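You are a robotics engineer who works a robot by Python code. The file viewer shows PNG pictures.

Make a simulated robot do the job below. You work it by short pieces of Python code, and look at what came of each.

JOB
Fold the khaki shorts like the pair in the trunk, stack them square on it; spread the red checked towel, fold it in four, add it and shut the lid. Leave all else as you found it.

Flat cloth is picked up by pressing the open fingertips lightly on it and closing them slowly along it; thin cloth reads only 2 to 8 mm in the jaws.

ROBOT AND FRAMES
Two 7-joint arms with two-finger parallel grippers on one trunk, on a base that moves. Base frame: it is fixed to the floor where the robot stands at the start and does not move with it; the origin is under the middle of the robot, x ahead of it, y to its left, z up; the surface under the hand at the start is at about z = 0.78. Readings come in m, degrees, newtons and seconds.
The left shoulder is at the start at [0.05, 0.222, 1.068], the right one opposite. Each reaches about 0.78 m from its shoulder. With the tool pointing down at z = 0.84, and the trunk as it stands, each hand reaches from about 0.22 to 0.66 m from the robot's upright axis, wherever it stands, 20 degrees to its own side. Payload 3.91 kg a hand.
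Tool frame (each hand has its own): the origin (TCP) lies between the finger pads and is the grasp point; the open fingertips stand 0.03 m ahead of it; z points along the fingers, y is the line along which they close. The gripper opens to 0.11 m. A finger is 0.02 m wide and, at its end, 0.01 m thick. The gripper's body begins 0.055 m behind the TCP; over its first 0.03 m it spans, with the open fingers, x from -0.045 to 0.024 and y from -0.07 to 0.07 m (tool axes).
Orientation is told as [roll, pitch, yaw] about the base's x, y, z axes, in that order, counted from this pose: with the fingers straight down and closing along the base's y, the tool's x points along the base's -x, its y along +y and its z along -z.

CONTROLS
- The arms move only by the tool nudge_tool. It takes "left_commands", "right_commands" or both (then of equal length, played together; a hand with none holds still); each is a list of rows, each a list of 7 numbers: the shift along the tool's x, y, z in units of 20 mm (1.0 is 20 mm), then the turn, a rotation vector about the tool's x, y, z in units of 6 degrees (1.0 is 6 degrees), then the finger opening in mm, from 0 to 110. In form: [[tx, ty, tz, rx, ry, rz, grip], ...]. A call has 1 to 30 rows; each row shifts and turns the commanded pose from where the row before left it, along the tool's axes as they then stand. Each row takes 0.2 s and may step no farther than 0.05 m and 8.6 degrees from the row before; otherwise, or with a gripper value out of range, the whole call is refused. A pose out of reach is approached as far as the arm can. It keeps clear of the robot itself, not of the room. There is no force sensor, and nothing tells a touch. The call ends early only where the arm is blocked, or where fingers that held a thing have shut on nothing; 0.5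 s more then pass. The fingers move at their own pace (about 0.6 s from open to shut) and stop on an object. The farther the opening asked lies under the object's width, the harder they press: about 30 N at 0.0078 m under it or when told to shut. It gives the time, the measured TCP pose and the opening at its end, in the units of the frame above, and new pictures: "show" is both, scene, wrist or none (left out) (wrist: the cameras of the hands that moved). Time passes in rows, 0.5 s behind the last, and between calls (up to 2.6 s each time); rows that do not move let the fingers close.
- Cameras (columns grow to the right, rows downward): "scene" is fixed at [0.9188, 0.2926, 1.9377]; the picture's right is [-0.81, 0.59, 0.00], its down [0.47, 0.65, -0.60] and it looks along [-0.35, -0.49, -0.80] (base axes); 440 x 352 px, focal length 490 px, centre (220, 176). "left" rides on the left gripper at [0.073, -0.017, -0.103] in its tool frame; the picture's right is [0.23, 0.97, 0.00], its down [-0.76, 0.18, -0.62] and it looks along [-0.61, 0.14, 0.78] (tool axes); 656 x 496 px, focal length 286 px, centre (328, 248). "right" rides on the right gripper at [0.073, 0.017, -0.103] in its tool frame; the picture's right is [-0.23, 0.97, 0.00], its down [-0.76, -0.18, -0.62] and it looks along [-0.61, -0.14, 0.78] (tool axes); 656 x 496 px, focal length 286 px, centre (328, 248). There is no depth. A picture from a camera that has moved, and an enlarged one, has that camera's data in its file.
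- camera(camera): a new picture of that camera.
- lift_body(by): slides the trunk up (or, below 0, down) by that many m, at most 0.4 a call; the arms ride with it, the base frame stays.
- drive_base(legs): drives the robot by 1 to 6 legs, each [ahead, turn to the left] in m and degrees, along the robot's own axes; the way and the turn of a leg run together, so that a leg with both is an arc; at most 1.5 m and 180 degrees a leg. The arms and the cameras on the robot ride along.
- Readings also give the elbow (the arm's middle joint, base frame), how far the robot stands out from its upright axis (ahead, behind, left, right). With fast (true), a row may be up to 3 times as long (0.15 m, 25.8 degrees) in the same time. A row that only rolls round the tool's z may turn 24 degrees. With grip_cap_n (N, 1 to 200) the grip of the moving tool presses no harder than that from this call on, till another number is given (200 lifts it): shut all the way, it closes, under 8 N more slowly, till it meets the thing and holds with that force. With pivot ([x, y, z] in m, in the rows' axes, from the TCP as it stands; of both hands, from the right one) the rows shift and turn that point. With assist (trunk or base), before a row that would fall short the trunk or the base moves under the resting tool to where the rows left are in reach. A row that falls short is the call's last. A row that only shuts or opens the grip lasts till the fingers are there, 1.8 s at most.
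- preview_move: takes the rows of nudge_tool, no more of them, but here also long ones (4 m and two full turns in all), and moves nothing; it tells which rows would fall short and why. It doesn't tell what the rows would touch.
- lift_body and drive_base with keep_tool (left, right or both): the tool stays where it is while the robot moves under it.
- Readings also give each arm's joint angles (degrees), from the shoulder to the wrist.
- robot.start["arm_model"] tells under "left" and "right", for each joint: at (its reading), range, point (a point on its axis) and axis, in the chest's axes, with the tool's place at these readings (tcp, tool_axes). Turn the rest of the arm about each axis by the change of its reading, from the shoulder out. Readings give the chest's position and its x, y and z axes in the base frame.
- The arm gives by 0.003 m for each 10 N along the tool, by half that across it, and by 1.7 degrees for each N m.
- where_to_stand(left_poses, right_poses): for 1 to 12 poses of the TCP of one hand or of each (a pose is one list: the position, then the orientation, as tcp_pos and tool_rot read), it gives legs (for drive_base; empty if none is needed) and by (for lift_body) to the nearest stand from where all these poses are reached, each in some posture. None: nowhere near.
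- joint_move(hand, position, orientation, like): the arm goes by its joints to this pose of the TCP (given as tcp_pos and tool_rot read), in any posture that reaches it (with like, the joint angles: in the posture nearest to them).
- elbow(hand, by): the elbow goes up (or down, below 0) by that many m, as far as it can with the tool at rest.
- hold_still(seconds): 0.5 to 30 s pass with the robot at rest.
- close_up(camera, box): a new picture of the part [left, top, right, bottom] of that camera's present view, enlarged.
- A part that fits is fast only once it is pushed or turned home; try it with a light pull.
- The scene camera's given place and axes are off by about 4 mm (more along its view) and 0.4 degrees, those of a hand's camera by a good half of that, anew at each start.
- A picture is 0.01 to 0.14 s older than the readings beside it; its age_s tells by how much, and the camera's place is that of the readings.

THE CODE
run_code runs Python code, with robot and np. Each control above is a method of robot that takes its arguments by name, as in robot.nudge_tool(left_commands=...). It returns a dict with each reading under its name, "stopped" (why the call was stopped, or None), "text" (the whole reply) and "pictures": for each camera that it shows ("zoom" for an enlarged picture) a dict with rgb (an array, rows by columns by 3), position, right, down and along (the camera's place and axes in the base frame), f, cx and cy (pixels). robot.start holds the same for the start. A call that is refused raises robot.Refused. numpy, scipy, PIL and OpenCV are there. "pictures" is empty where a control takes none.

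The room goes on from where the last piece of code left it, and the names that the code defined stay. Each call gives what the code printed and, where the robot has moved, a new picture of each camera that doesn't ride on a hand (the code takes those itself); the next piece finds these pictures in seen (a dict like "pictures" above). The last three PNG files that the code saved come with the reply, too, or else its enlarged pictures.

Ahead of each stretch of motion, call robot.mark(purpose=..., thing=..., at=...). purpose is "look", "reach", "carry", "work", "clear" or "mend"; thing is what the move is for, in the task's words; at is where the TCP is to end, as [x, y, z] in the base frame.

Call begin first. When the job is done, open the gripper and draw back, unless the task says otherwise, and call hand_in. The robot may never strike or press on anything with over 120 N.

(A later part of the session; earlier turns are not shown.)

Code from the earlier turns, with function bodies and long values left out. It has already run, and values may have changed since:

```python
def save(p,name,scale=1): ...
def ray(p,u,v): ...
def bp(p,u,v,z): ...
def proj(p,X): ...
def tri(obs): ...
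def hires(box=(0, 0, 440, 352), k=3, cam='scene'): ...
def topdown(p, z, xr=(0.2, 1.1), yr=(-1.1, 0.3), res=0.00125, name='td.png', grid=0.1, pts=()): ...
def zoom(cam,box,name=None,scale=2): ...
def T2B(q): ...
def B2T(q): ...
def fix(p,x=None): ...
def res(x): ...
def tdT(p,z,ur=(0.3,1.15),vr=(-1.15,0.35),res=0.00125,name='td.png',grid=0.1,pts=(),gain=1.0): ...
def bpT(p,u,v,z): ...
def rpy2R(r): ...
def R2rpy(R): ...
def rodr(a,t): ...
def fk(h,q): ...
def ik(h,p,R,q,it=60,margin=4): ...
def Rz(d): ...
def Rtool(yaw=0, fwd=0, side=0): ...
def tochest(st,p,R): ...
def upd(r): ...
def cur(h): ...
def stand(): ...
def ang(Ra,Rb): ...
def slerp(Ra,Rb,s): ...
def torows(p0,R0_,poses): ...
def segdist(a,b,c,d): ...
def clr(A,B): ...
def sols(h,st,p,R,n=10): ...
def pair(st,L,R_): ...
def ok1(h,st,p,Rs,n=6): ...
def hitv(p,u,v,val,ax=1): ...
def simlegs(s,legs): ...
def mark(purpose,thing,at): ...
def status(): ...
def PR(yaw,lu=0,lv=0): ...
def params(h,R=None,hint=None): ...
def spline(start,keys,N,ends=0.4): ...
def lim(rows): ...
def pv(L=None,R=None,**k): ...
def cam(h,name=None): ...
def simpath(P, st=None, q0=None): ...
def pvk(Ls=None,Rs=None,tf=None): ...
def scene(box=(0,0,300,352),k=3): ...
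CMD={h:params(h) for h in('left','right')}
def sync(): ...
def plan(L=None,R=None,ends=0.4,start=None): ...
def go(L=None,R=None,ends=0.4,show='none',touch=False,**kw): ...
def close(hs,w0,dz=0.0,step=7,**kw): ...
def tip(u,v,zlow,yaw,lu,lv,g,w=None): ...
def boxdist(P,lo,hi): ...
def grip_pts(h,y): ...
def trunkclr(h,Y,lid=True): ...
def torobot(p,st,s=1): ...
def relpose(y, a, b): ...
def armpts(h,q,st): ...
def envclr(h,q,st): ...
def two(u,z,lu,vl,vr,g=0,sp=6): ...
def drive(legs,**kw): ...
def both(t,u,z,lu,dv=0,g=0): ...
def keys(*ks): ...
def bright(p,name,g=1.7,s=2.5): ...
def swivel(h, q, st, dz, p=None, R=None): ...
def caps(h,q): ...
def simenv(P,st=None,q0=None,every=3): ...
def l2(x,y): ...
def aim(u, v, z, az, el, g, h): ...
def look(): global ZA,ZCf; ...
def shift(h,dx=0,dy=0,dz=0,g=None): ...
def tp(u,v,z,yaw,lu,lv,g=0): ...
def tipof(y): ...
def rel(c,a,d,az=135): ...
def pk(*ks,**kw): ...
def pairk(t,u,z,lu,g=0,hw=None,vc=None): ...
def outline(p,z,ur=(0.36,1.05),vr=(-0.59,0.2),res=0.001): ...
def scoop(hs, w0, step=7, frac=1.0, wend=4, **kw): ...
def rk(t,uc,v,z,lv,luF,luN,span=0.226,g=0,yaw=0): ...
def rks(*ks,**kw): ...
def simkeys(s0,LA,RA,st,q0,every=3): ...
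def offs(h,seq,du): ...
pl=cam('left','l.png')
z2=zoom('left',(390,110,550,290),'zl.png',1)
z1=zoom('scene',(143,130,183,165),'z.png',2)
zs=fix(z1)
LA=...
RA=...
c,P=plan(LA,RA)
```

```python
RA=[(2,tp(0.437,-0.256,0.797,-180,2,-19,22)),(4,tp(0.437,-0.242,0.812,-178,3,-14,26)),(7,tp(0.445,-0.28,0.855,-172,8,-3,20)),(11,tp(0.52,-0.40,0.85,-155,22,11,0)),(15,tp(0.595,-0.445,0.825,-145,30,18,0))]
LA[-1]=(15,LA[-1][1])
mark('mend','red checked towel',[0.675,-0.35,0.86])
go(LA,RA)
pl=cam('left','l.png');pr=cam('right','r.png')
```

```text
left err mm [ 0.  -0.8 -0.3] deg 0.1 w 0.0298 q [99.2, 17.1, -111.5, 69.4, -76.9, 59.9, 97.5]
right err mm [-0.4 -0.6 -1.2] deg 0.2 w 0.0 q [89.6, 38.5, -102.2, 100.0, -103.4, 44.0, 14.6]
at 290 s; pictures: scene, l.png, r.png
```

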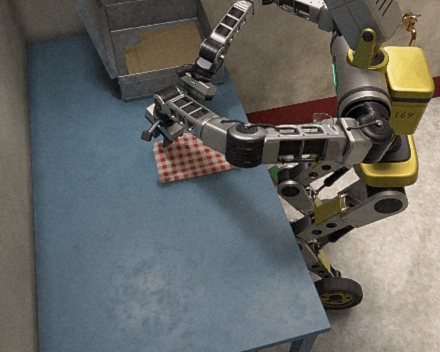

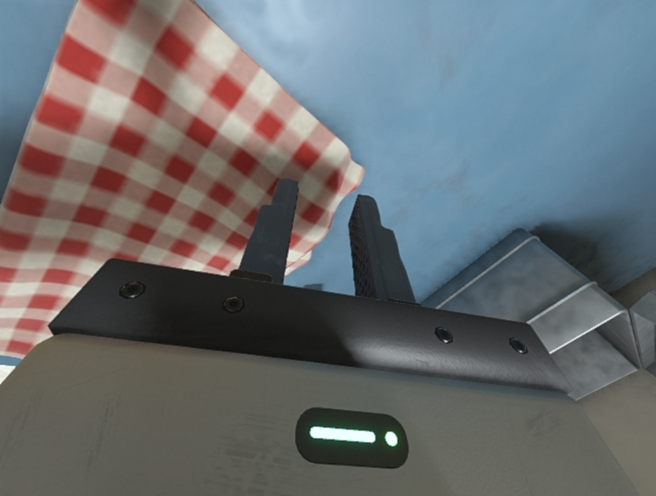

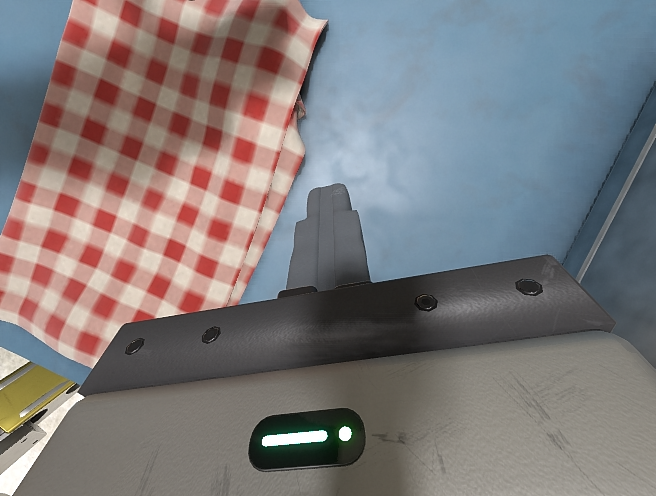

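```python
zr=zoom('right',(210,0,400,190),'zr.png',1);bright(zr,'zr.png',1.15,2)
zl=zoom('left',(250,110,400,280),'zl.png',1)
tdT(pr,0.785,(0.40,0.74),(-0.47,-0.20),0.0004,'tdr.png',0.02)
```

```text
at 290 s; pictures: zr.png, zl.png, tdr.png
```

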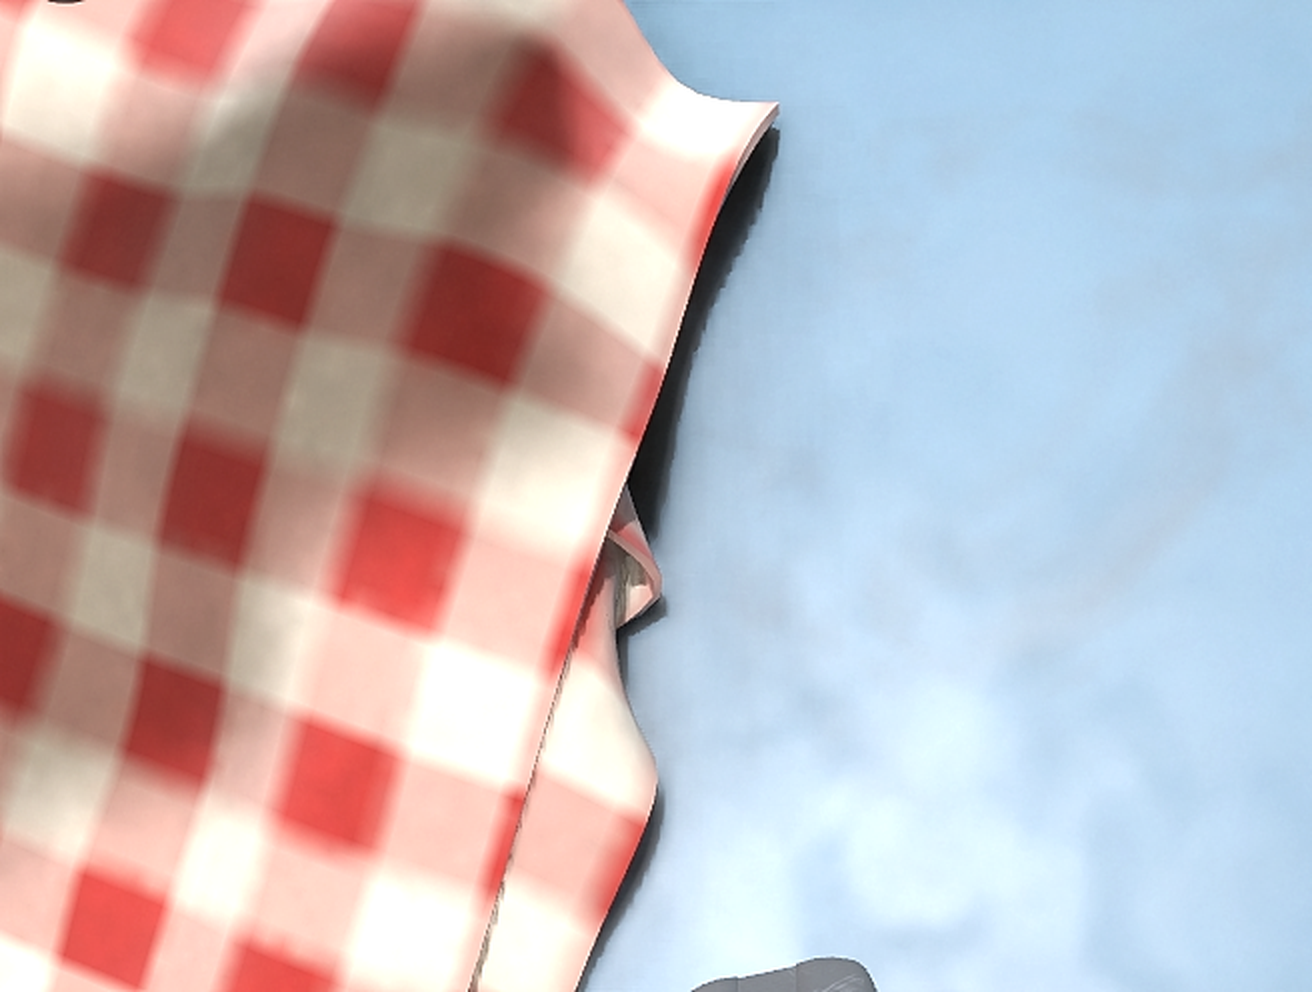

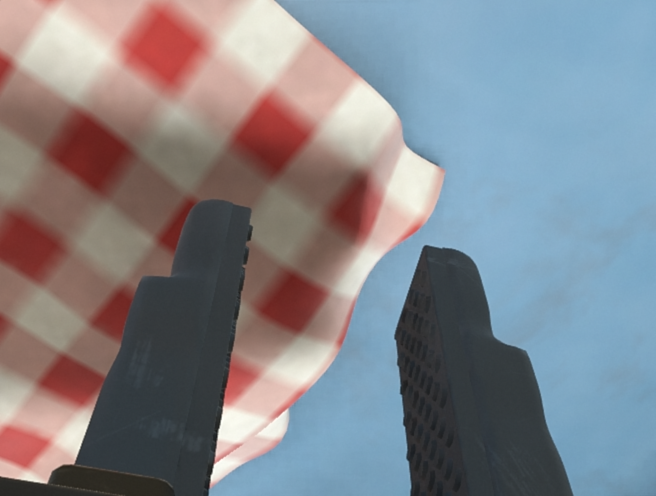

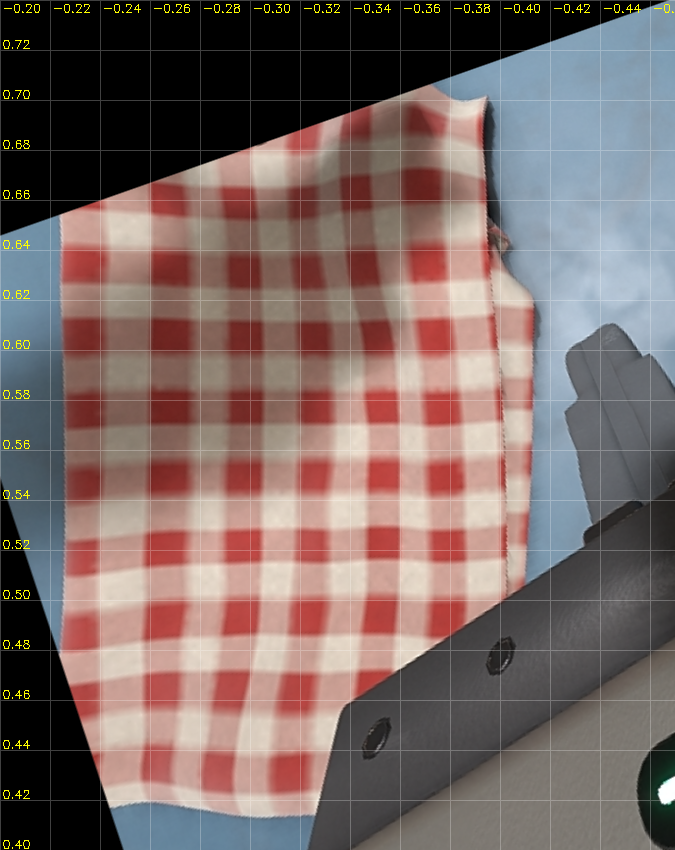

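```python
for nm,a,b in [('corner',(444,167),(778,104)),('side red r1',(418,230),(722,190)),('red r1c12',(352,207),(560,105)),('red r2c12',(291,301),(470,310)),('side red r2',(345,332),(648,400)),('inner edge',(289,418),(657,780)),('r2c11',(185,222),(278,258))]:
    o=tri([(zl,*a),(zr,b[0]/2,b[1]/2)])
    print(nm,B2T(o[0]).round(4),o[1])
print(bpT(zr,330,297,0.785).round(3),bpT(zr,306,268,0.79).round(3))
```

```text
corner [ 0.7022 -0.3934  0.7826] [array([ 5.1, -0.8]), array([-3.8,  3.9])]
side red r1 [ 0.6871 -0.3942  0.7906] [array([ 1. , -0.1]), array([-0.8,  0.7])]
red r1c12 [ 0.6845 -0.3738  0.7962] [array([ 9.5, -2.1]), array([-7.2,  6.7])]
red r2c12 [ 0.6588 -0.3751  0.8007] [array([ 5.1, -1.4]), array([-4.2,  3.2])]
side red r2 [ 0.6581 -0.3965  0.7964] [array([ 7.1, -1.7]), array([-6.2,  4.9])]
inner edge [ 0.6215 -0.4119  0.7846] [array([ 2.7, -0.8]), array([-2.7,  1.7])]
r2c11 [ 0.6589 -0.3464  0.7931] [array([ 7.4, -2.4]), array([-5.7,  3.8])]
[ 0.643 -0.404  0.785] [ 0.646 -0.397  0.79 ]
at 290 s; pictures: none, as the robot has not moved
```

```python
d=np.array([0.966,0.259]);n=np.array([0.259,-0.966]) # along the edge, outward
ln=18*d-2*n
Pc=np.array([0.686,-0.379])+0.015*n
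LA=[(5,tp(*Pc,0.815,197,*ln,30)),(8,tip(*Pc,0.7815,195,*ln,30))]
RA=[(5,tp(0.535,-0.455,0.83,-147,28,14,0)),(8,tp(0.525,-0.457,0.83,-147,28,14,0))]
c,P=plan(LA,RA);print(robot.preview_move(**c)['text'],lim(c['left_commands']),lim(c['right_commands']))
q=simenv(P,every=2)
```

```text
every row is in reach (np.float64(0.0141), np.float64(7.37)) (np.float64(0.0153), np.float64(1.24))
2 e0.000 aa0.054 body 0.177 0.228 L [0.18, 0.162, 0.555] R [0.206, 0.041, 0.222] [100, 8, -115, 62, -80, 65, 95] [91, 41, -103, 105, -106, 46, 19]
4 e0.000 aa0.030 body 0.150 0.215 L [0.148, 0.118, 0.515] R [0.232, 0.041, 0.212] [97, -5, -118, 47, -82, 73, 88] [92, 44, -104, 112, -108, 50, 24]
6 e0.000 aa0.029 body 0.143 0.209 L [0.142, 0.109, 0.508] R [0.244, 0.04, 0.207] [95, -8, -119, 43, -83, 73, 85] [93, 46, -104, 115, -109, 50, 25]
8 e0.000 aa0.032 body 0.142 0.207 L [0.142, 0.108, 0.508] R [0.249, 0.039, 0.205] [92, -9, -120, 41, -84, 71, 84] [93, 47, -104, 116, -110, 51, 25]
at 290 s; pictures: scene
```

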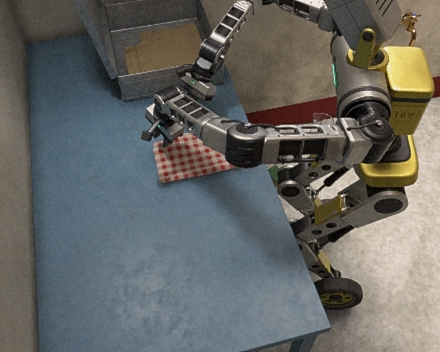

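```python
mark('mend','red checked towel',[*Pc,0.812])
go(LA,RA,touch=True)
pl=cam('left','l.png')
scoop({'left':-1},30,step=9)
pl=cam('left','l2.png');pr=cam('right','r.png')
```

```text
left err mm [-0.2  0.8  0.6] deg 0.1 w 0.0298 q [92.3, -8.4, -119.9, 41.3, -83.8, 71.6, 84.0]
right err mm [0.  0.2 0.7] deg 0.4 w 0.0 q [93.4, 47.3, -104.8, 116.4, -109.8, 49.9, 25.3]
left [ 0.678  -0.3838  0.8142] 0.0
at 294 s; pictures: scene, l.png, l2.png, r.png
```

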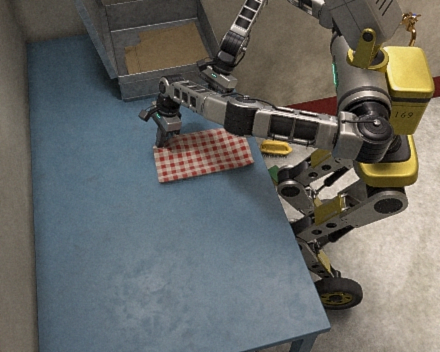

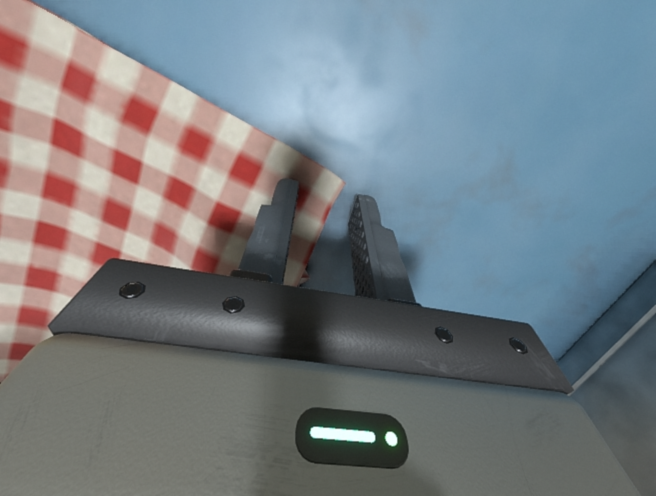

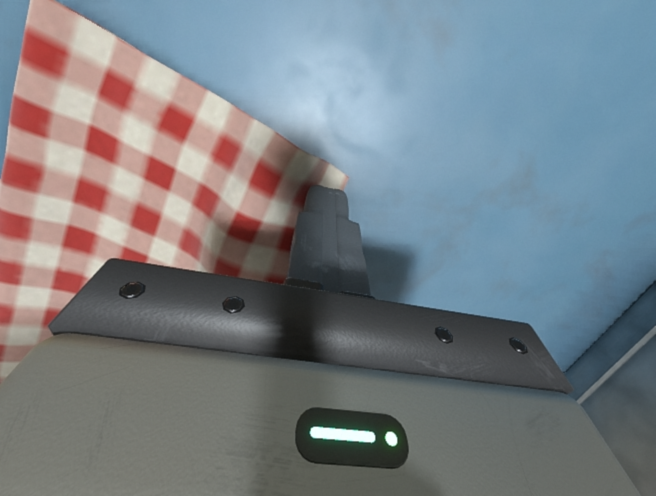

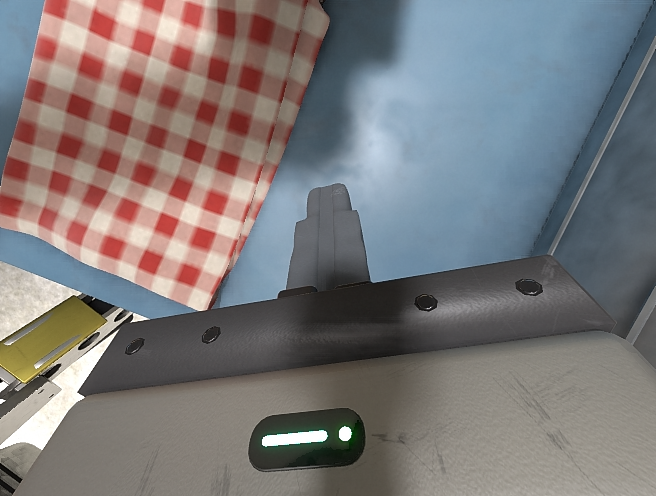

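```python
zl=zoom('left',(230,110,400,280),'zl.png',1)
tdT(pl,0.782,(0.62,0.74),(-0.44,-0.30),0.0002,'tdl.png',0.01)
print(bpT(pl,347,180,0.7812).round(4),tipof(CMD['left']).round(4))
```

```text
[ 0.7012 -0.384   0.7812] [ 0.6865 -0.381   0.7858]
at 294 s; pictures: zl.png, tdl.png
```

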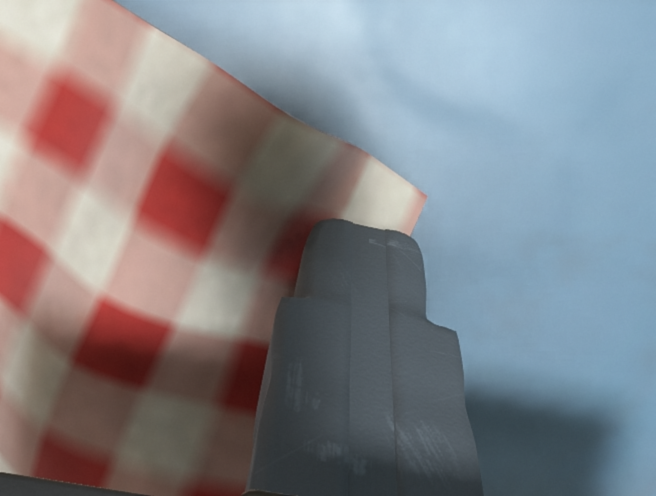

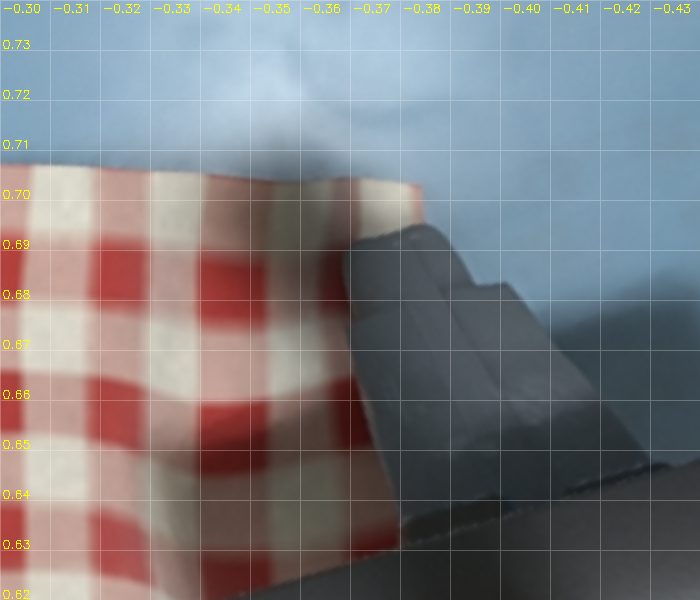

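```python
Pc=np.array([0.693,-0.366])
LA=[(2,tp(0.688,-0.379,0.797,191,17,5,14)),(4,tp(*Pc,0.796,184,16,3,28)),(7,tip(*Pc,0.7788,181,15,2,28))]
c,P=plan(LA,None);print(robot.preview_move(**c)['text'])
go(LA,None,touch=True)
pl=cam('left','l.png')
scoop({'left':-1},28,step=7,frac=0.5)
pl=cam('left','l2.png')
```

```text
every row is in reach
left err mm [-0.3  0.   3.1] deg 0.2 w 0.028 q [94.5, 1.4, -118.3, 53.7, -84.3, 66.9, 72.3]
left [ 0.685  -0.3621  0.8142] 0.0012
at 297 s; pictures: scene, l.png, l2.png
```

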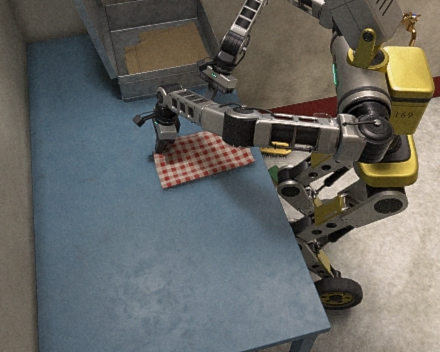

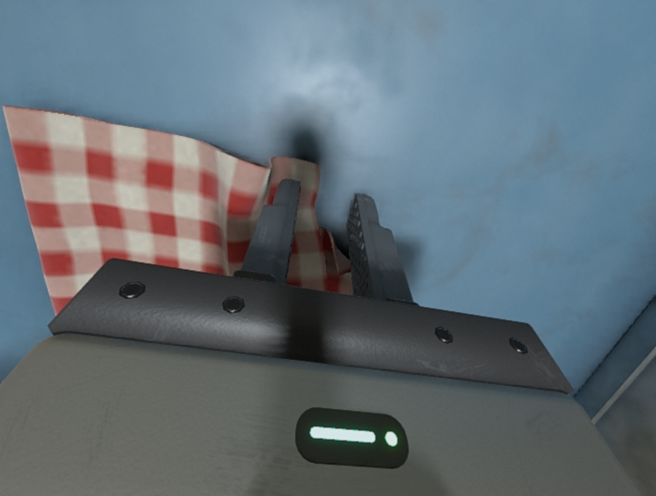

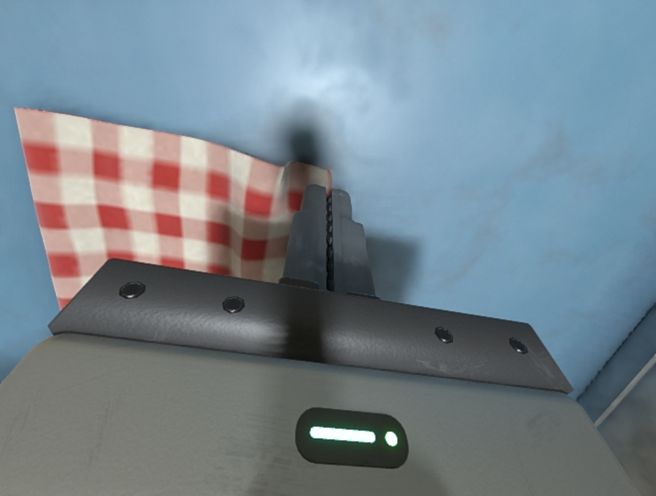

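```python
LA=[(3,tp(0.688,-0.352,0.81,182,14,-3,0)),(10,tp(0.655,-0.275,0.865,190,8,-26,0))]
RA=[(4,tp(0.53,-0.452,0.83,-147,28,14,0)),(10,tp(0.60,-0.425,0.822,-145,28,14,0))]
c,P=plan(LA,RA);print(robot.preview_move(**c)['text'],lim(c['left_commands']),lim(c['right_commands']))
q=simenv(P,every=3)
mark('mend','red checked towel',[0.65,-0.262,0.89])
go(LA,RA)
pl=cam('left','l.png');pr=cam('right','r.png')
```

```text
every row is in reach (np.float64(0.0192), np.float64(4.61)) (np.float64(0.0167), np.float64(0.46))
3 e0.000 aa0.086 body 0.180 0.207 L [0.199, 0.17, 0.569] R [0.247, 0.042, 0.207] [99, 10, -117, 65, -84, 64, 75] [93, 46, -105, 116, -110, 50, 26]
6 e0.000 aa0.086 body 0.206 0.214 L [0.25, 0.227, 0.62] R [0.231, 0.051, 0.219] [102, 24, -114, 81, -83, 58, 79] [93, 42, -104, 111, -109, 50, 25]
9 e0.000 aa0.098 body 0.227 0.220 L [0.311, 0.293, 0.682] R [0.196, 0.065, 0.245] [103, 40, -111, 93, -79, 52, 77] [92, 34, -104, 100, -106, 49, 20]
10 e0.000 aa0.103 body 0.230 0.218 L [0.322, 0.304, 0.693] R [0.189, 0.068, 0.25] [103, 42, -110, 95, -78, 51, 77] [91, 32, -103, 98, -105, 49, 19]
left err mm [0.5 0.3 0.1] deg 0.3 w 0.0012 q [103.5, 41.9, -110.8, 94.3, -77.4, 50.9, 76.3]
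right err mm [-0.3 -0.3  0.7] deg 0.4 w 0.0 q [90.7, 32.7, -102.3, 97.9, -104.7, 49.2, 18.8]
at 299 s; pictures: scene, l.png, r.png
```

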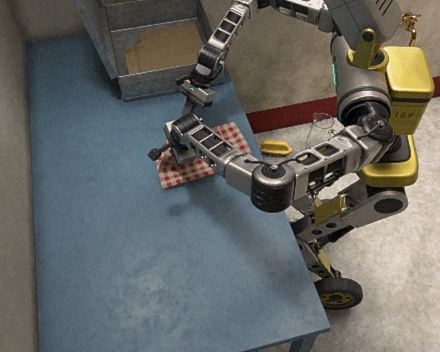

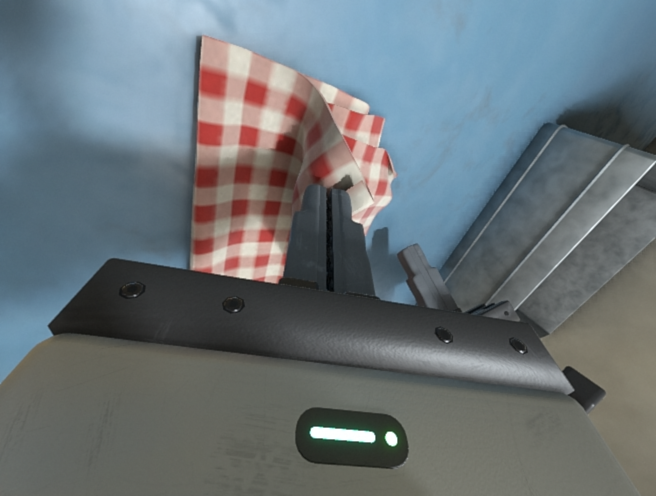

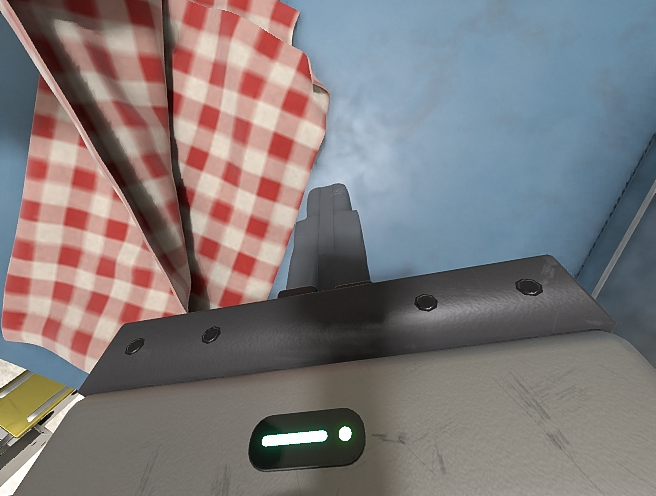

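```python
zr=zoom('right',(190,0,370,150),'zr.png',1);bright(zr,'zr.png',1.1,2)
zl=zoom('left',(300,70,430,230),'zl.png',1);bright(zl,'zl.png',1.0,2)
tdT(pr,0.786,(0.52,0.74),(-0.44,-0.24),0.0003,'tdr.png',0.02)
```

```text
at 299 s; pictures: zr.png, zl.png, tdr.png
```

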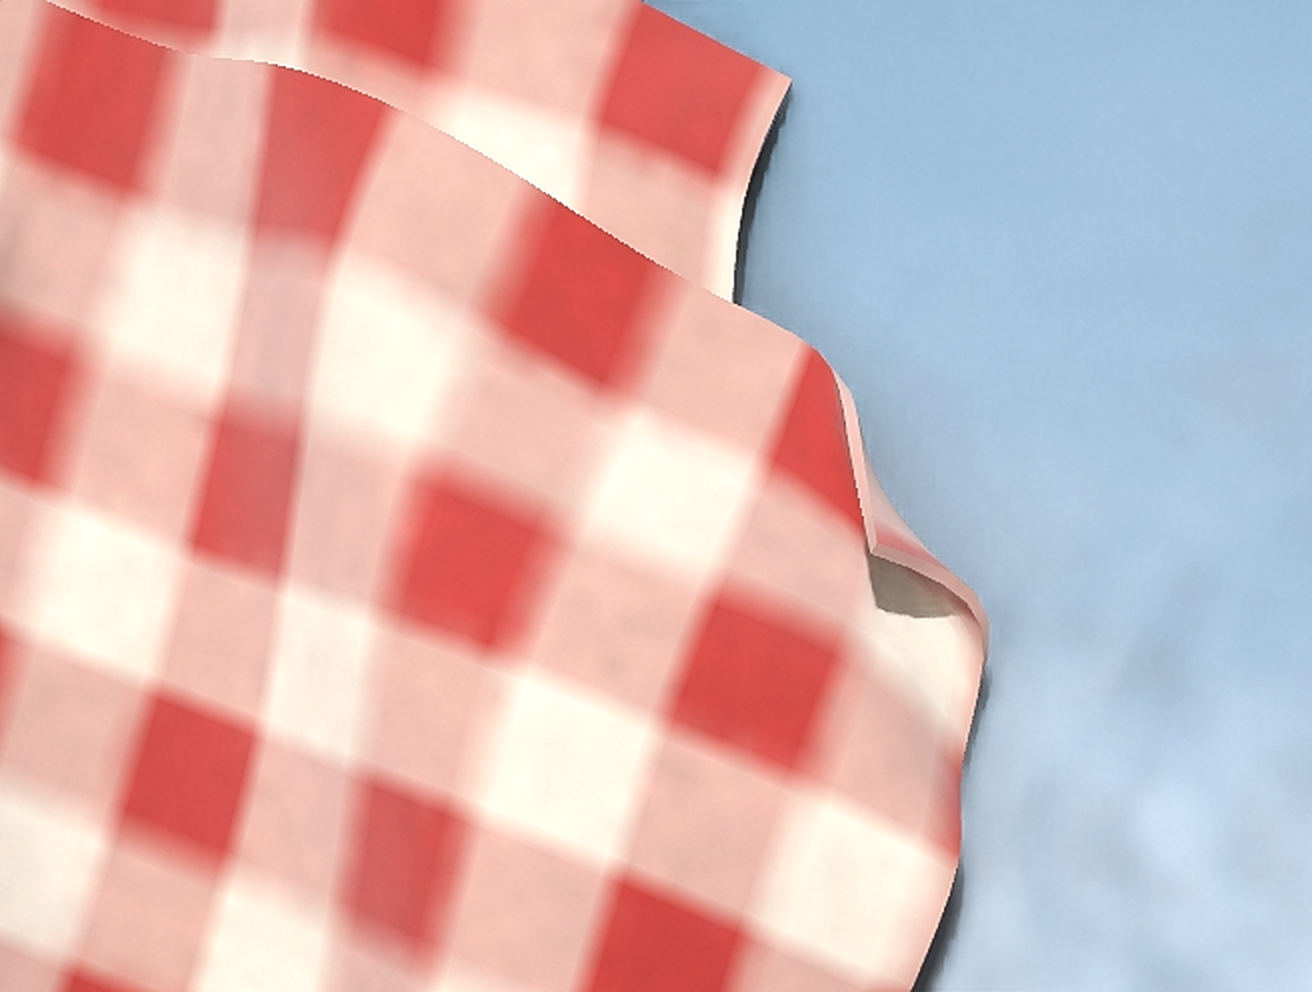

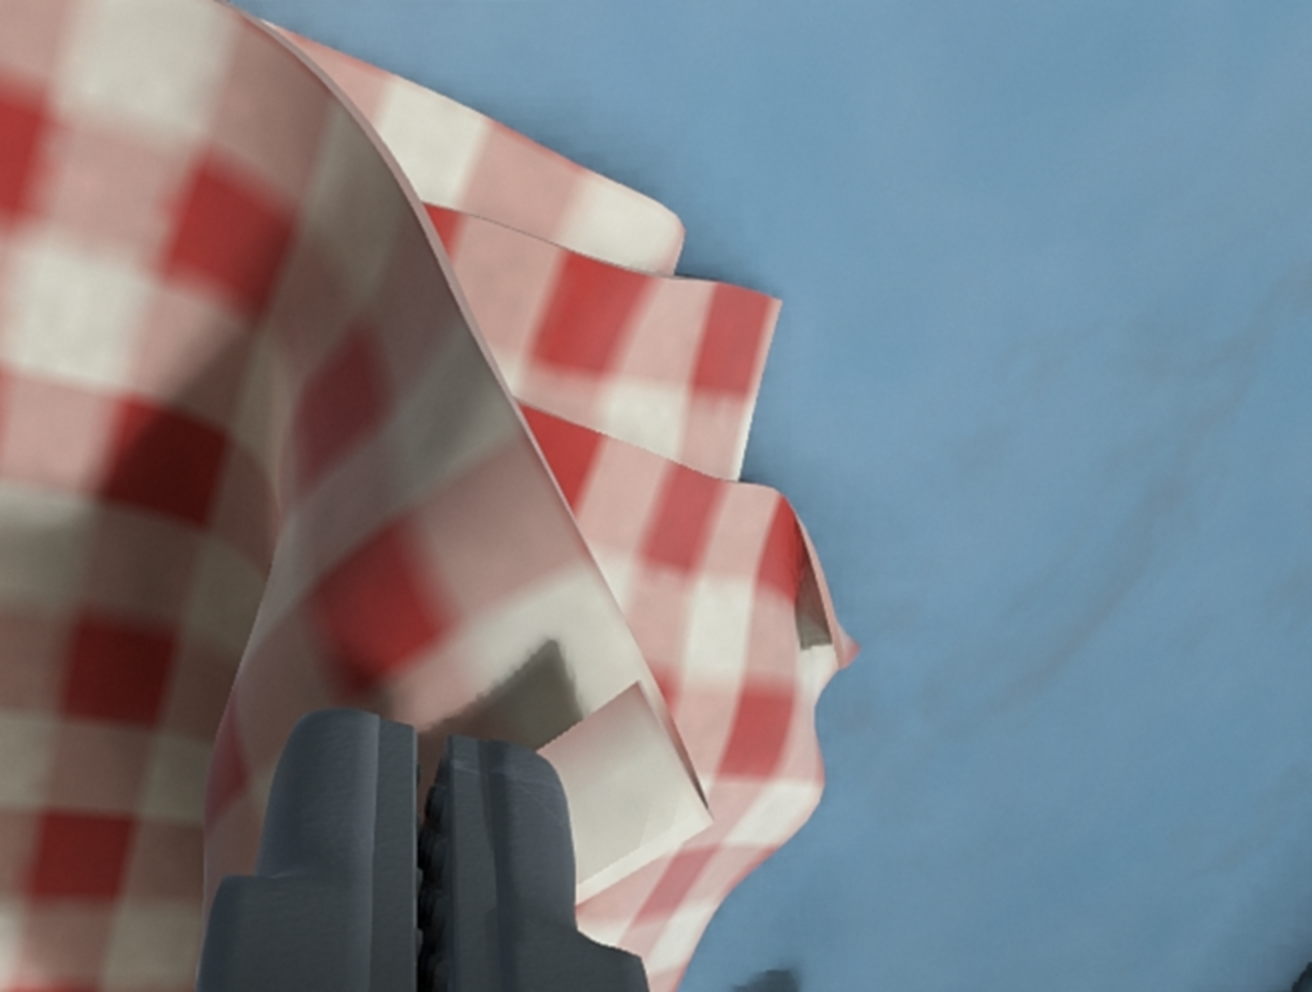

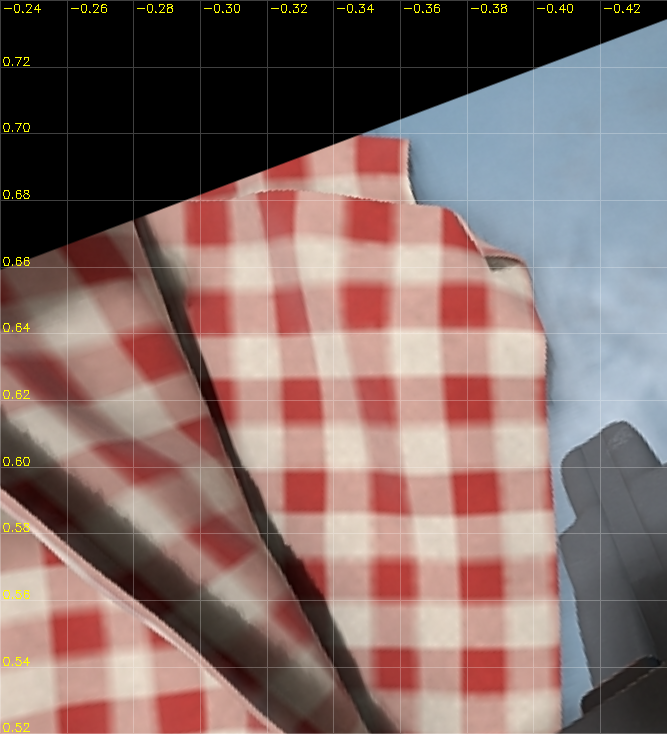

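```python
tdT(pl,0.785,(0.56,0.75),(-0.44,-0.17),0.0003,'tdl.png',0.02)
ps=scene();tdT(ps,0.785,(0.38,0.76),(-0.46,-0.16),0.0005,'td.png',0.02)
tdT(pr,0.785,(0.38,0.74),(-0.44,-0.18),0.0005,'tdr.png',0.02)
for nm,a,b in [('inner-left corner',(780,298),(791,79)),('curl tip',(858,650),(873,552)),('curl start far',(785,490),(815,348)),('red far c11',(680,515),(585,285)),('red r2 c12',(755,735),(755,680))]:
    o=tri([(zl,a[0]/2,a[1]/2),(zr,b[0]/2,b[1]/2)])
    print(nm,B2T(o[0]).round(4),o[1])
```

```text
inner-left corner [ 0.7002 -0.36    0.78  ] [array([ 4.2, -3.4]), array([-4.5,  6.4])]
curl tip [ 0.6606 -0.3875  0.7951] [array([-1.3,  1. ]), array([ 1.7, -2.2])]
curl start far [ 0.6779 -0.3722  0.7837] [array([ 3. , -2.5]), array([-3.7,  4.5])]
red far c11 [ 0.6723 -0.3519  0.7892] [array([ 5.1, -4.5]), array([-6.2,  7.8])]
red r2 c12 [ 0.6456 -0.3801  0.7924] [array([ 3.6, -3.3]), array([-5.4,  5.8])]
at 299 s; pictures: tdl.png, td.png, tdr.png
```

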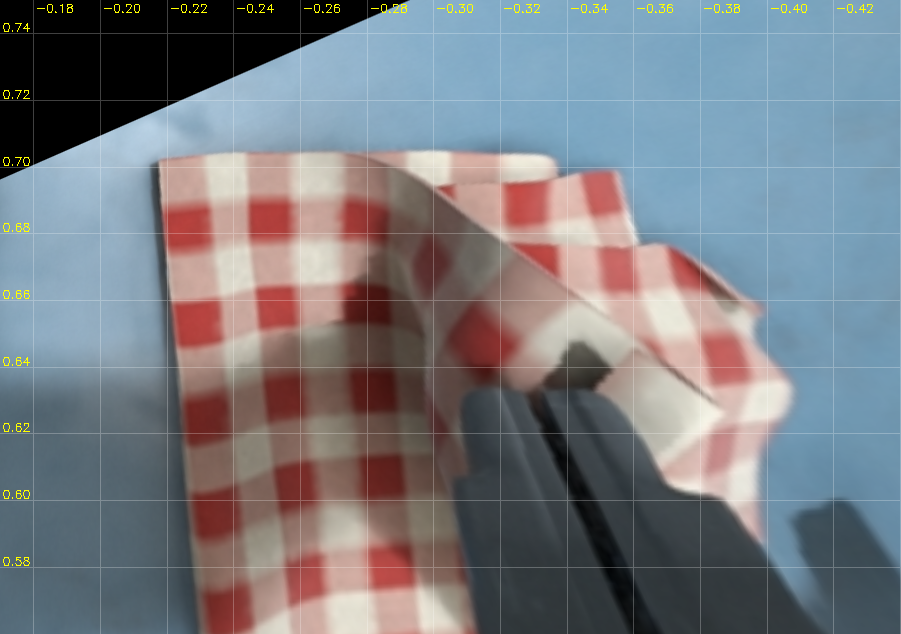

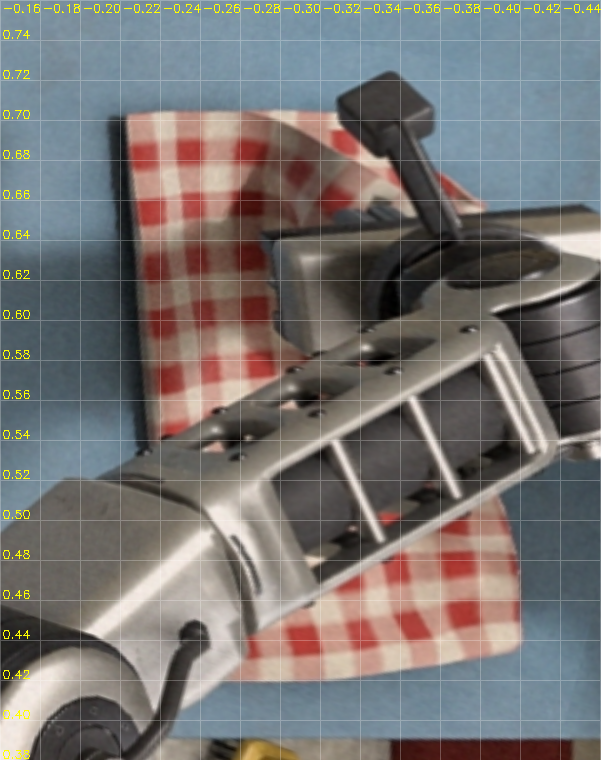

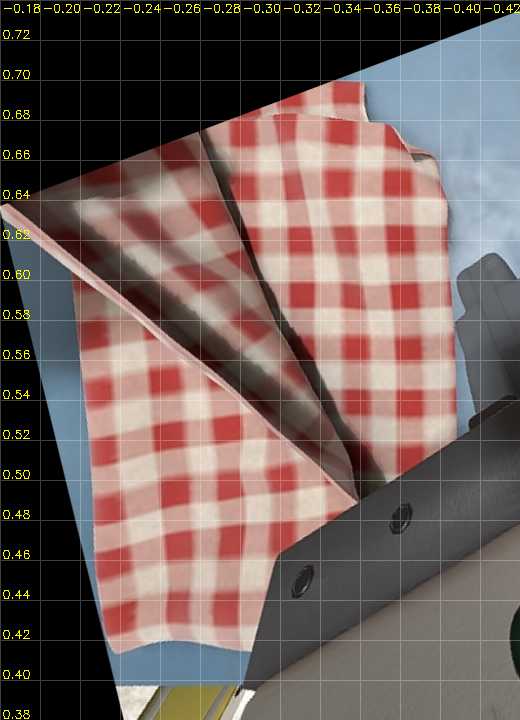

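```python
RA=[(4,tip(0.637,-0.368,0.803,-140,26,14,0)),(6,tip(0.644,-0.365,0.7905,-140,26,14,0)),(9,tip(0.661,-0.388,0.7845,-140,26,13,0)),(12,tip(0.680,-0.414,0.7825,-140,26,12,0)),(15,tp(0.665,-0.445,0.81,-141,26,12,0))]
c,P=plan(None,RA);print(robot.preview_move(**c)['text'],lim(c['right_commands']))
q=simenv(P,every=2)
```

```text
every row is in reach (np.float64(0.022), np.float64(1.81))
2 e0.000 aa0.067 body 0.230 0.207 L [0.321, 0.304, 0.692] R [0.187, 0.097, 0.276] [104, 42, -111, 94, -77, 51, 76] [90, 25, -102, 92, -104, 50, 17]
4 e0.000 aa0.037 body 0.230 0.196 L [0.321, 0.304, 0.692] R [0.188, 0.105, 0.305] [104, 42, -111, 94, -77, 51, 76] [89, 19, -102, 85, -102, 50, 14]
6 e0.000 aa0.037 body 0.230 0.193 L [0.321, 0.304, 0.692] R [0.185, 0.098, 0.312] [104, 42, -111, 94, -77, 51, 76] [87, 17, -102, 82, -103, 49, 13]
8 e0.000 aa0.051 body 0.230 0.193 L [0.321, 0.304, 0.692] R [0.169, 0.093, 0.313] [104, 42, -111, 94, -77, 51, 76] [87, 17, -102, 78, -101, 49, 9]
10 e0.000 aa0.069 body 0.230 0.192 L [0.321, 0.304, 0.692] R [0.148, 0.089, 0.315] [104, 42, -111, 94, -77, 51, 76] [86, 16, -102, 74, -99, 49, 4]
12 e0.000 aa0.088 body 0.230 0.192 L [0.321, 0.304, 0.692] R [0.128, 0.081, 0.315] [104, 42, -111, 94, -77, 51, 76] [86, 16, -101, 69, -96, 49, -1]
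14 e0.000 aa0.105 body 0.230 0.200 L [0.321, 0.304, 0.692] R [0.121, 0.058, 0.294] [104, 42, -111, 94, -77, 51, 76] [87, 21, -101, 74, -95, 50, -2]
15 e0.000 aa0.112 body 0.230 0.203 L [0.321, 0.304, 0.692] R [0.12, 0.051, 0.287] [104, 42, -111, 94, -77, 51, 76] [88, 23, -100, 76, -95, 51, -2]
at 299 s; pictures: scene
```

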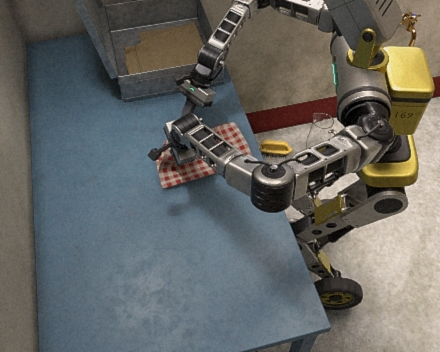

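```python
RA=[(4,tip(0.641,-0.366,0.803,-140,26,14,0)),(6,tip(0.648,-0.363,0.7905,-140,26,14,0)),(9,tip(0.665,-0.386,0.7840,-140,26,13,0)),(12,tip(0.684,-0.412,0.7820,-140,26,12,0)),(17,tp(0.63,-0.45,0.825,-143,26,12,0))]
mark('mend','red checked towel',[0.67,-0.42,0.815])
go(None,RA)
pl=cam('left','l.png');pr=cam('right','r.png')
zl=zoom('left',(300,70,430,230),'zl.png',1)
```

```text
right err mm [-0.2  0.5  0.2] deg 0.5 w 0.0 q [91.0, 29.5, -101.4, 87.7, -98.2, 51.9, 6.8]
at 303 s; pictures: scene, l.png, r.png, zl.png
```

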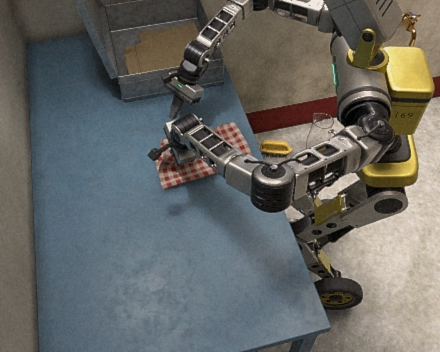

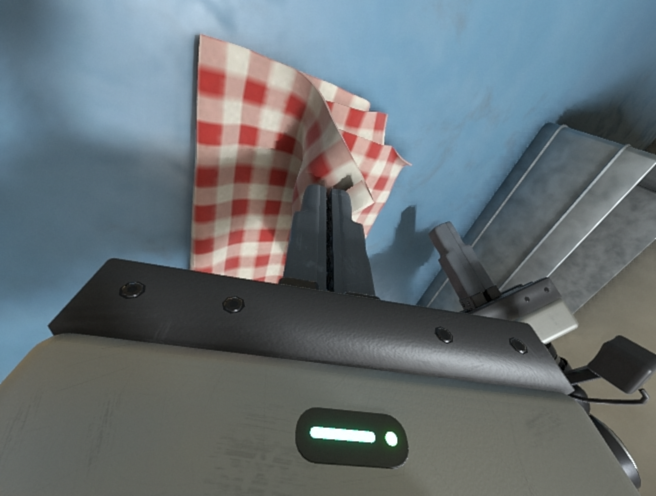

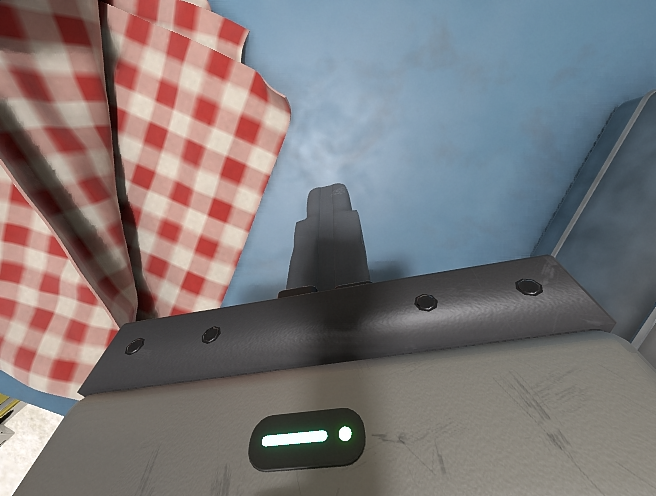

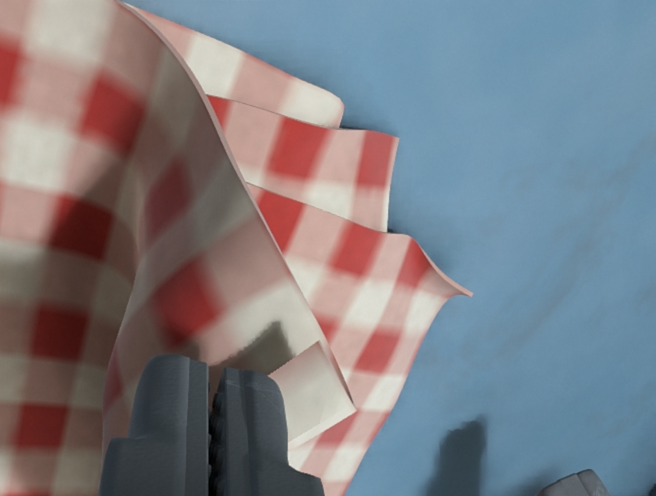

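```python
LA=[(2,tp(0.658,-0.282,0.865,189,8,-25,0)),(7,tp(0.678,-0.345,0.846,186,12,-17,0)),(11,tp(0.693,-0.388,0.803,184,14,-12,0)),(13,tp(0.695,-0.392,0.793,183,14,-12,0)),(15,tp(0.695,-0.396,0.794,183,14,-12,16)),(17,tp(0.695,-0.408,0.803,183,14,-13,20)),(20,tp(0.69,-0.39,0.835,183,12,-13,30))]
RA=[(7,tp(0.50,-0.42,0.85,-156,14,8,20)),(14,tp(0.45,-0.31,0.845,-173,4,1,44)),(20,tp(0.44,-0.243,0.825,-177,0,-2,50))]
c,P=plan(LA,RA);print(robot.preview_move(**c)['text'],lim(c['left_commands']),lim(c['right_commands']))
q=simenv(P,every=2)
```

```text
every row is in reach (np.float64(0.019), np.float64(2.3)) (np.float64(0.0234), np.float64(3.48))
2 e0.000 aa0.104 body 0.228 0.217 L [0.313, 0.297, 0.684] R [0.178, 0.059, 0.252] [104, 40, -111, 93, -78, 52, 76] [93, 32, -102, 94, -98, 55, 13]
4 e0.000 aa0.084 body 0.221 0.221 L [0.288, 0.27, 0.658] R [0.22, 0.072, 0.242] [104, 34, -112, 89, -79, 52, 77] [96, 35, -102, 103, -97, 60, 22]
6 e0.000 aa0.068 body 0.209 0.203 L [0.251, 0.232, 0.621] R [0.253, 0.087, 0.238] [103, 26, -113, 82, -81, 54, 79] [98, 36, -102, 111, -95, 65, 32]
8 e0.000 aa0.062 body 0.196 0.189 L [0.219, 0.196, 0.588] R [0.271, 0.104, 0.245] [101, 19, -113, 75, -82, 55, 79] [99, 34, -102, 113, -93, 69, 41]
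10 e0.000 aa0.044 body 0.183 0.173 L [0.188, 0.161, 0.558] R [0.295, 0.136, 0.268] [98, 11, -115, 65, -83, 56, 77] [100, 28, -102, 114, -92, 72, 52]
12 e0.000 aa0.032 body 0.177 0.160 L [0.177, 0.149, 0.549] R [0.322, 0.162, 0.302] [95, 8, -115, 61, -83, 56, 75] [100, 20, -101, 112, -90, 75, 64]
14 e0.000 aa0.023 body 0.176 0.151 L [0.174, 0.146, 0.545] R [0.347, 0.158, 0.335] [95, 7, -115, 60, -83, 56, 74] [100, 12, -101, 109, -87, 77, 71]
16 e0.000 aa0.017 body 0.173 0.143 L [0.167, 0.138, 0.537] R [0.358, 0.155, 0.364] [94, 6, -114, 58, -82, 56, 73] [99, 6, -101, 105, -86, 78, 75]
18 e0.000 aa0.029 body 0.174 0.137 L [0.169, 0.141, 0.537] R [0.351, 0.154, 0.391] [96, 7, -113, 59, -81, 57, 73] [98, 1, -101, 101, -85, 79, 77]
20 e0.000 aa0.040 body 0.181 0.133 L [0.183, 0.16, 0.551] R [0.349, 0.155, 0.409] [99, 10, -112, 62, -79, 60, 72] [97, -3, -101, 98, -85, 80, 79]
at 303 s; pictures: scene
```

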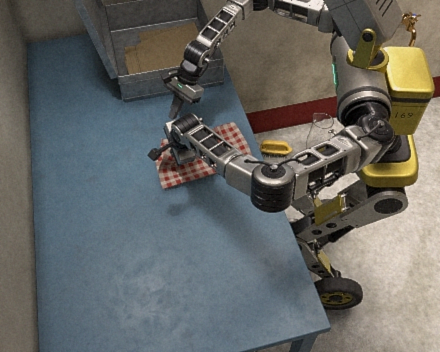

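```python
LA=[(2,tp(0.658,-0.282,0.865,189,8,-25,0)),(7,tp(0.678,-0.345,0.846,186,12,-17,0)),(11,tp(0.693,-0.388,0.803,184,14,-12,0)),(13,tp(0.695,-0.392,0.793,183,14,-12,0)),(15,tp(0.695,-0.396,0.794,183,14,-12,16)),(17,tp(0.695,-0.408,0.803,183,14,-13,20)),(20,tp(0.69,-0.39,0.835,183,12,-13,30)),(28,tp(0.66,-0.228,0.825,183,3,-2,54))]
RA=[(8,tp(0.50,-0.425,0.845,-156,14,8,20)),(18,tp(0.445,-0.37,0.835,-171,6,1,44)),(28,tp(0.44,-0.243,0.825,-177,0,-2,54))]
c,P=plan(LA,RA);print(robot.preview_move(**c)['text'],lim(c['left_commands']),lim(c['right_commands']))
q=simenv(P,every=2)
```

```text
every row is in reach (np.float64(0.0253), np.float64(2.34)) (np.float64(0.0203), np.float64(2.82))
2 e0.000 aa0.105 body 0.228 0.216 L [0.313, 0.297, 0.684] R [0.173, 0.057, 0.254] [104, 40, -111, 93, -78, 52, 76] [93, 31, -102, 93, -98, 55, 12]
4 e0.000 aa0.083 body 0.221 0.220 L [0.288, 0.27, 0.658] R [0.208, 0.066, 0.244] [104, 34, -112, 89, -79, 52, 77] [95, 34, -102, 101, -98, 59, 20]
6 e0.000 aa0.065 body 0.209 0.211 L [0.251, 0.232, 0.621] R [0.241, 0.077, 0.237] [103, 26, -113, 82, -81, 54, 79] [97, 36, -102, 108, -96, 63, 28]
8 e0.000 aa0.062 body 0.196 0.198 L [0.219, 0.196, 0.588] R [0.259, 0.087, 0.237] [101, 19, -113, 75, -82, 55, 79] [98, 36, -102, 112, -95, 67, 35]
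10 e0.000 aa0.060 body 0.183 0.187 L [0.188, 0.161, 0.558] R [0.271, 0.097, 0.241] [98, 11, -115, 65, -83, 56, 77] [99, 35, -102, 115, -94, 69, 42]
12 e0.000 aa0.058 body 0.177 0.177 L [0.177, 0.149, 0.549] R [0.283, 0.108, 0.247] [95, 8, -115, 61, -83, 56, 75] [99, 33, -103, 116, -94, 71, 48]
14 e0.000 aa0.059 body 0.176 0.167 L [0.174, 0.146, 0.545] R [0.294, 0.12, 0.256] [95, 7, -115, 60, -83, 56, 74] [99, 31, -103, 117, -94, 73, 55]
16 e0.000 aa0.056 body 0.173 0.159 L [0.167, 0.138, 0.537] R [0.305, 0.134, 0.268] [94, 6, -114, 58, -82, 56, 73] [100, 28, -103, 117, -93, 74, 61]
18 e0.000 aa0.057 body 0.174 0.155 L [0.168, 0.139, 0.536] R [0.314, 0.15, 0.283] [96, 7, -113, 58, -81, 57, 73] [99, 24, -103, 116, -92, 75, 65]
20 e0.000 aa0.066 body 0.181 0.153 L [0.183, 0.16, 0.551] R [0.326, 0.157, 0.304] [99, 10, -112, 62, -79, 60, 72] [99, 19, -103, 114, -91, 77, 69]
22 e0.000 aa0.065 body 0.190 0.148 L [0.209, 0.187, 0.58] R [0.344, 0.15, 0.332] [100, 15, -112, 68, -79, 61, 72] [98, 13, -102, 110, -89, 78, 73]
24 e0.000 aa0.062 body 0.202 0.142 L [0.248, 0.228, 0.622] R [0.356, 0.147, 0.363] [101, 22, -114, 75, -78, 64, 71] [98, 6, -101, 106, -87, 79, 76]
26 e0.000 aa0.060 body 0.211 0.136 L [0.288, 0.268, 0.664] R [0.35, 0.148, 0.39] [103, 28, -116, 81, -77, 67, 70] [97, 1, -101, 101, -86, 80, 78]
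28 e0.000 aa0.059 body 0.217 0.133 L [0.313, 0.294, 0.691] R [0.348, 0.151, 0.408] [104, 31, -117, 83, -77, 69, 69] [97, -3, -101, 98, -85, 80, 79]
at 303 s; pictures: scene
```

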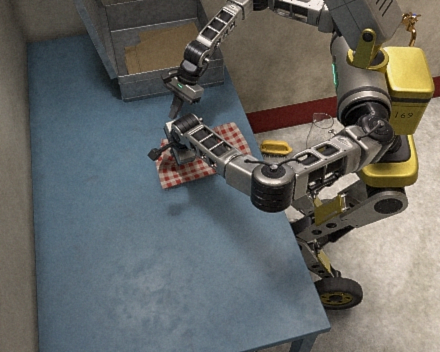

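```python
mark('mend','red checked towel',[0.66,-0.228,0.855])
go(LA,RA)
pl=cam('left','l.png');pr=cam('right','r.png')
tdT(pl,0.787,(0.58,0.75),(-0.44,-0.15),0.0003,'tdl.png',0.02)
tdT(pr,0.787,(0.38,0.56),(-0.44,-0.15),0.0003,'tdr.png',0.02)
```

```text
left err mm [-0.5  0.3 -0.1] deg 0.3 w 0.054 q [104.0, 31.4, -116.8, 83.7, -77.6, 69.2, 68.8]
right err mm [0.6 1.  0.3] deg 0.3 w 0.0526 q [96.8, -2.8, -100.8, 98.0, -85.1, 79.8, 78.5]
at 309 s; pictures: scene, r.png, tdl.png, tdr.png
```

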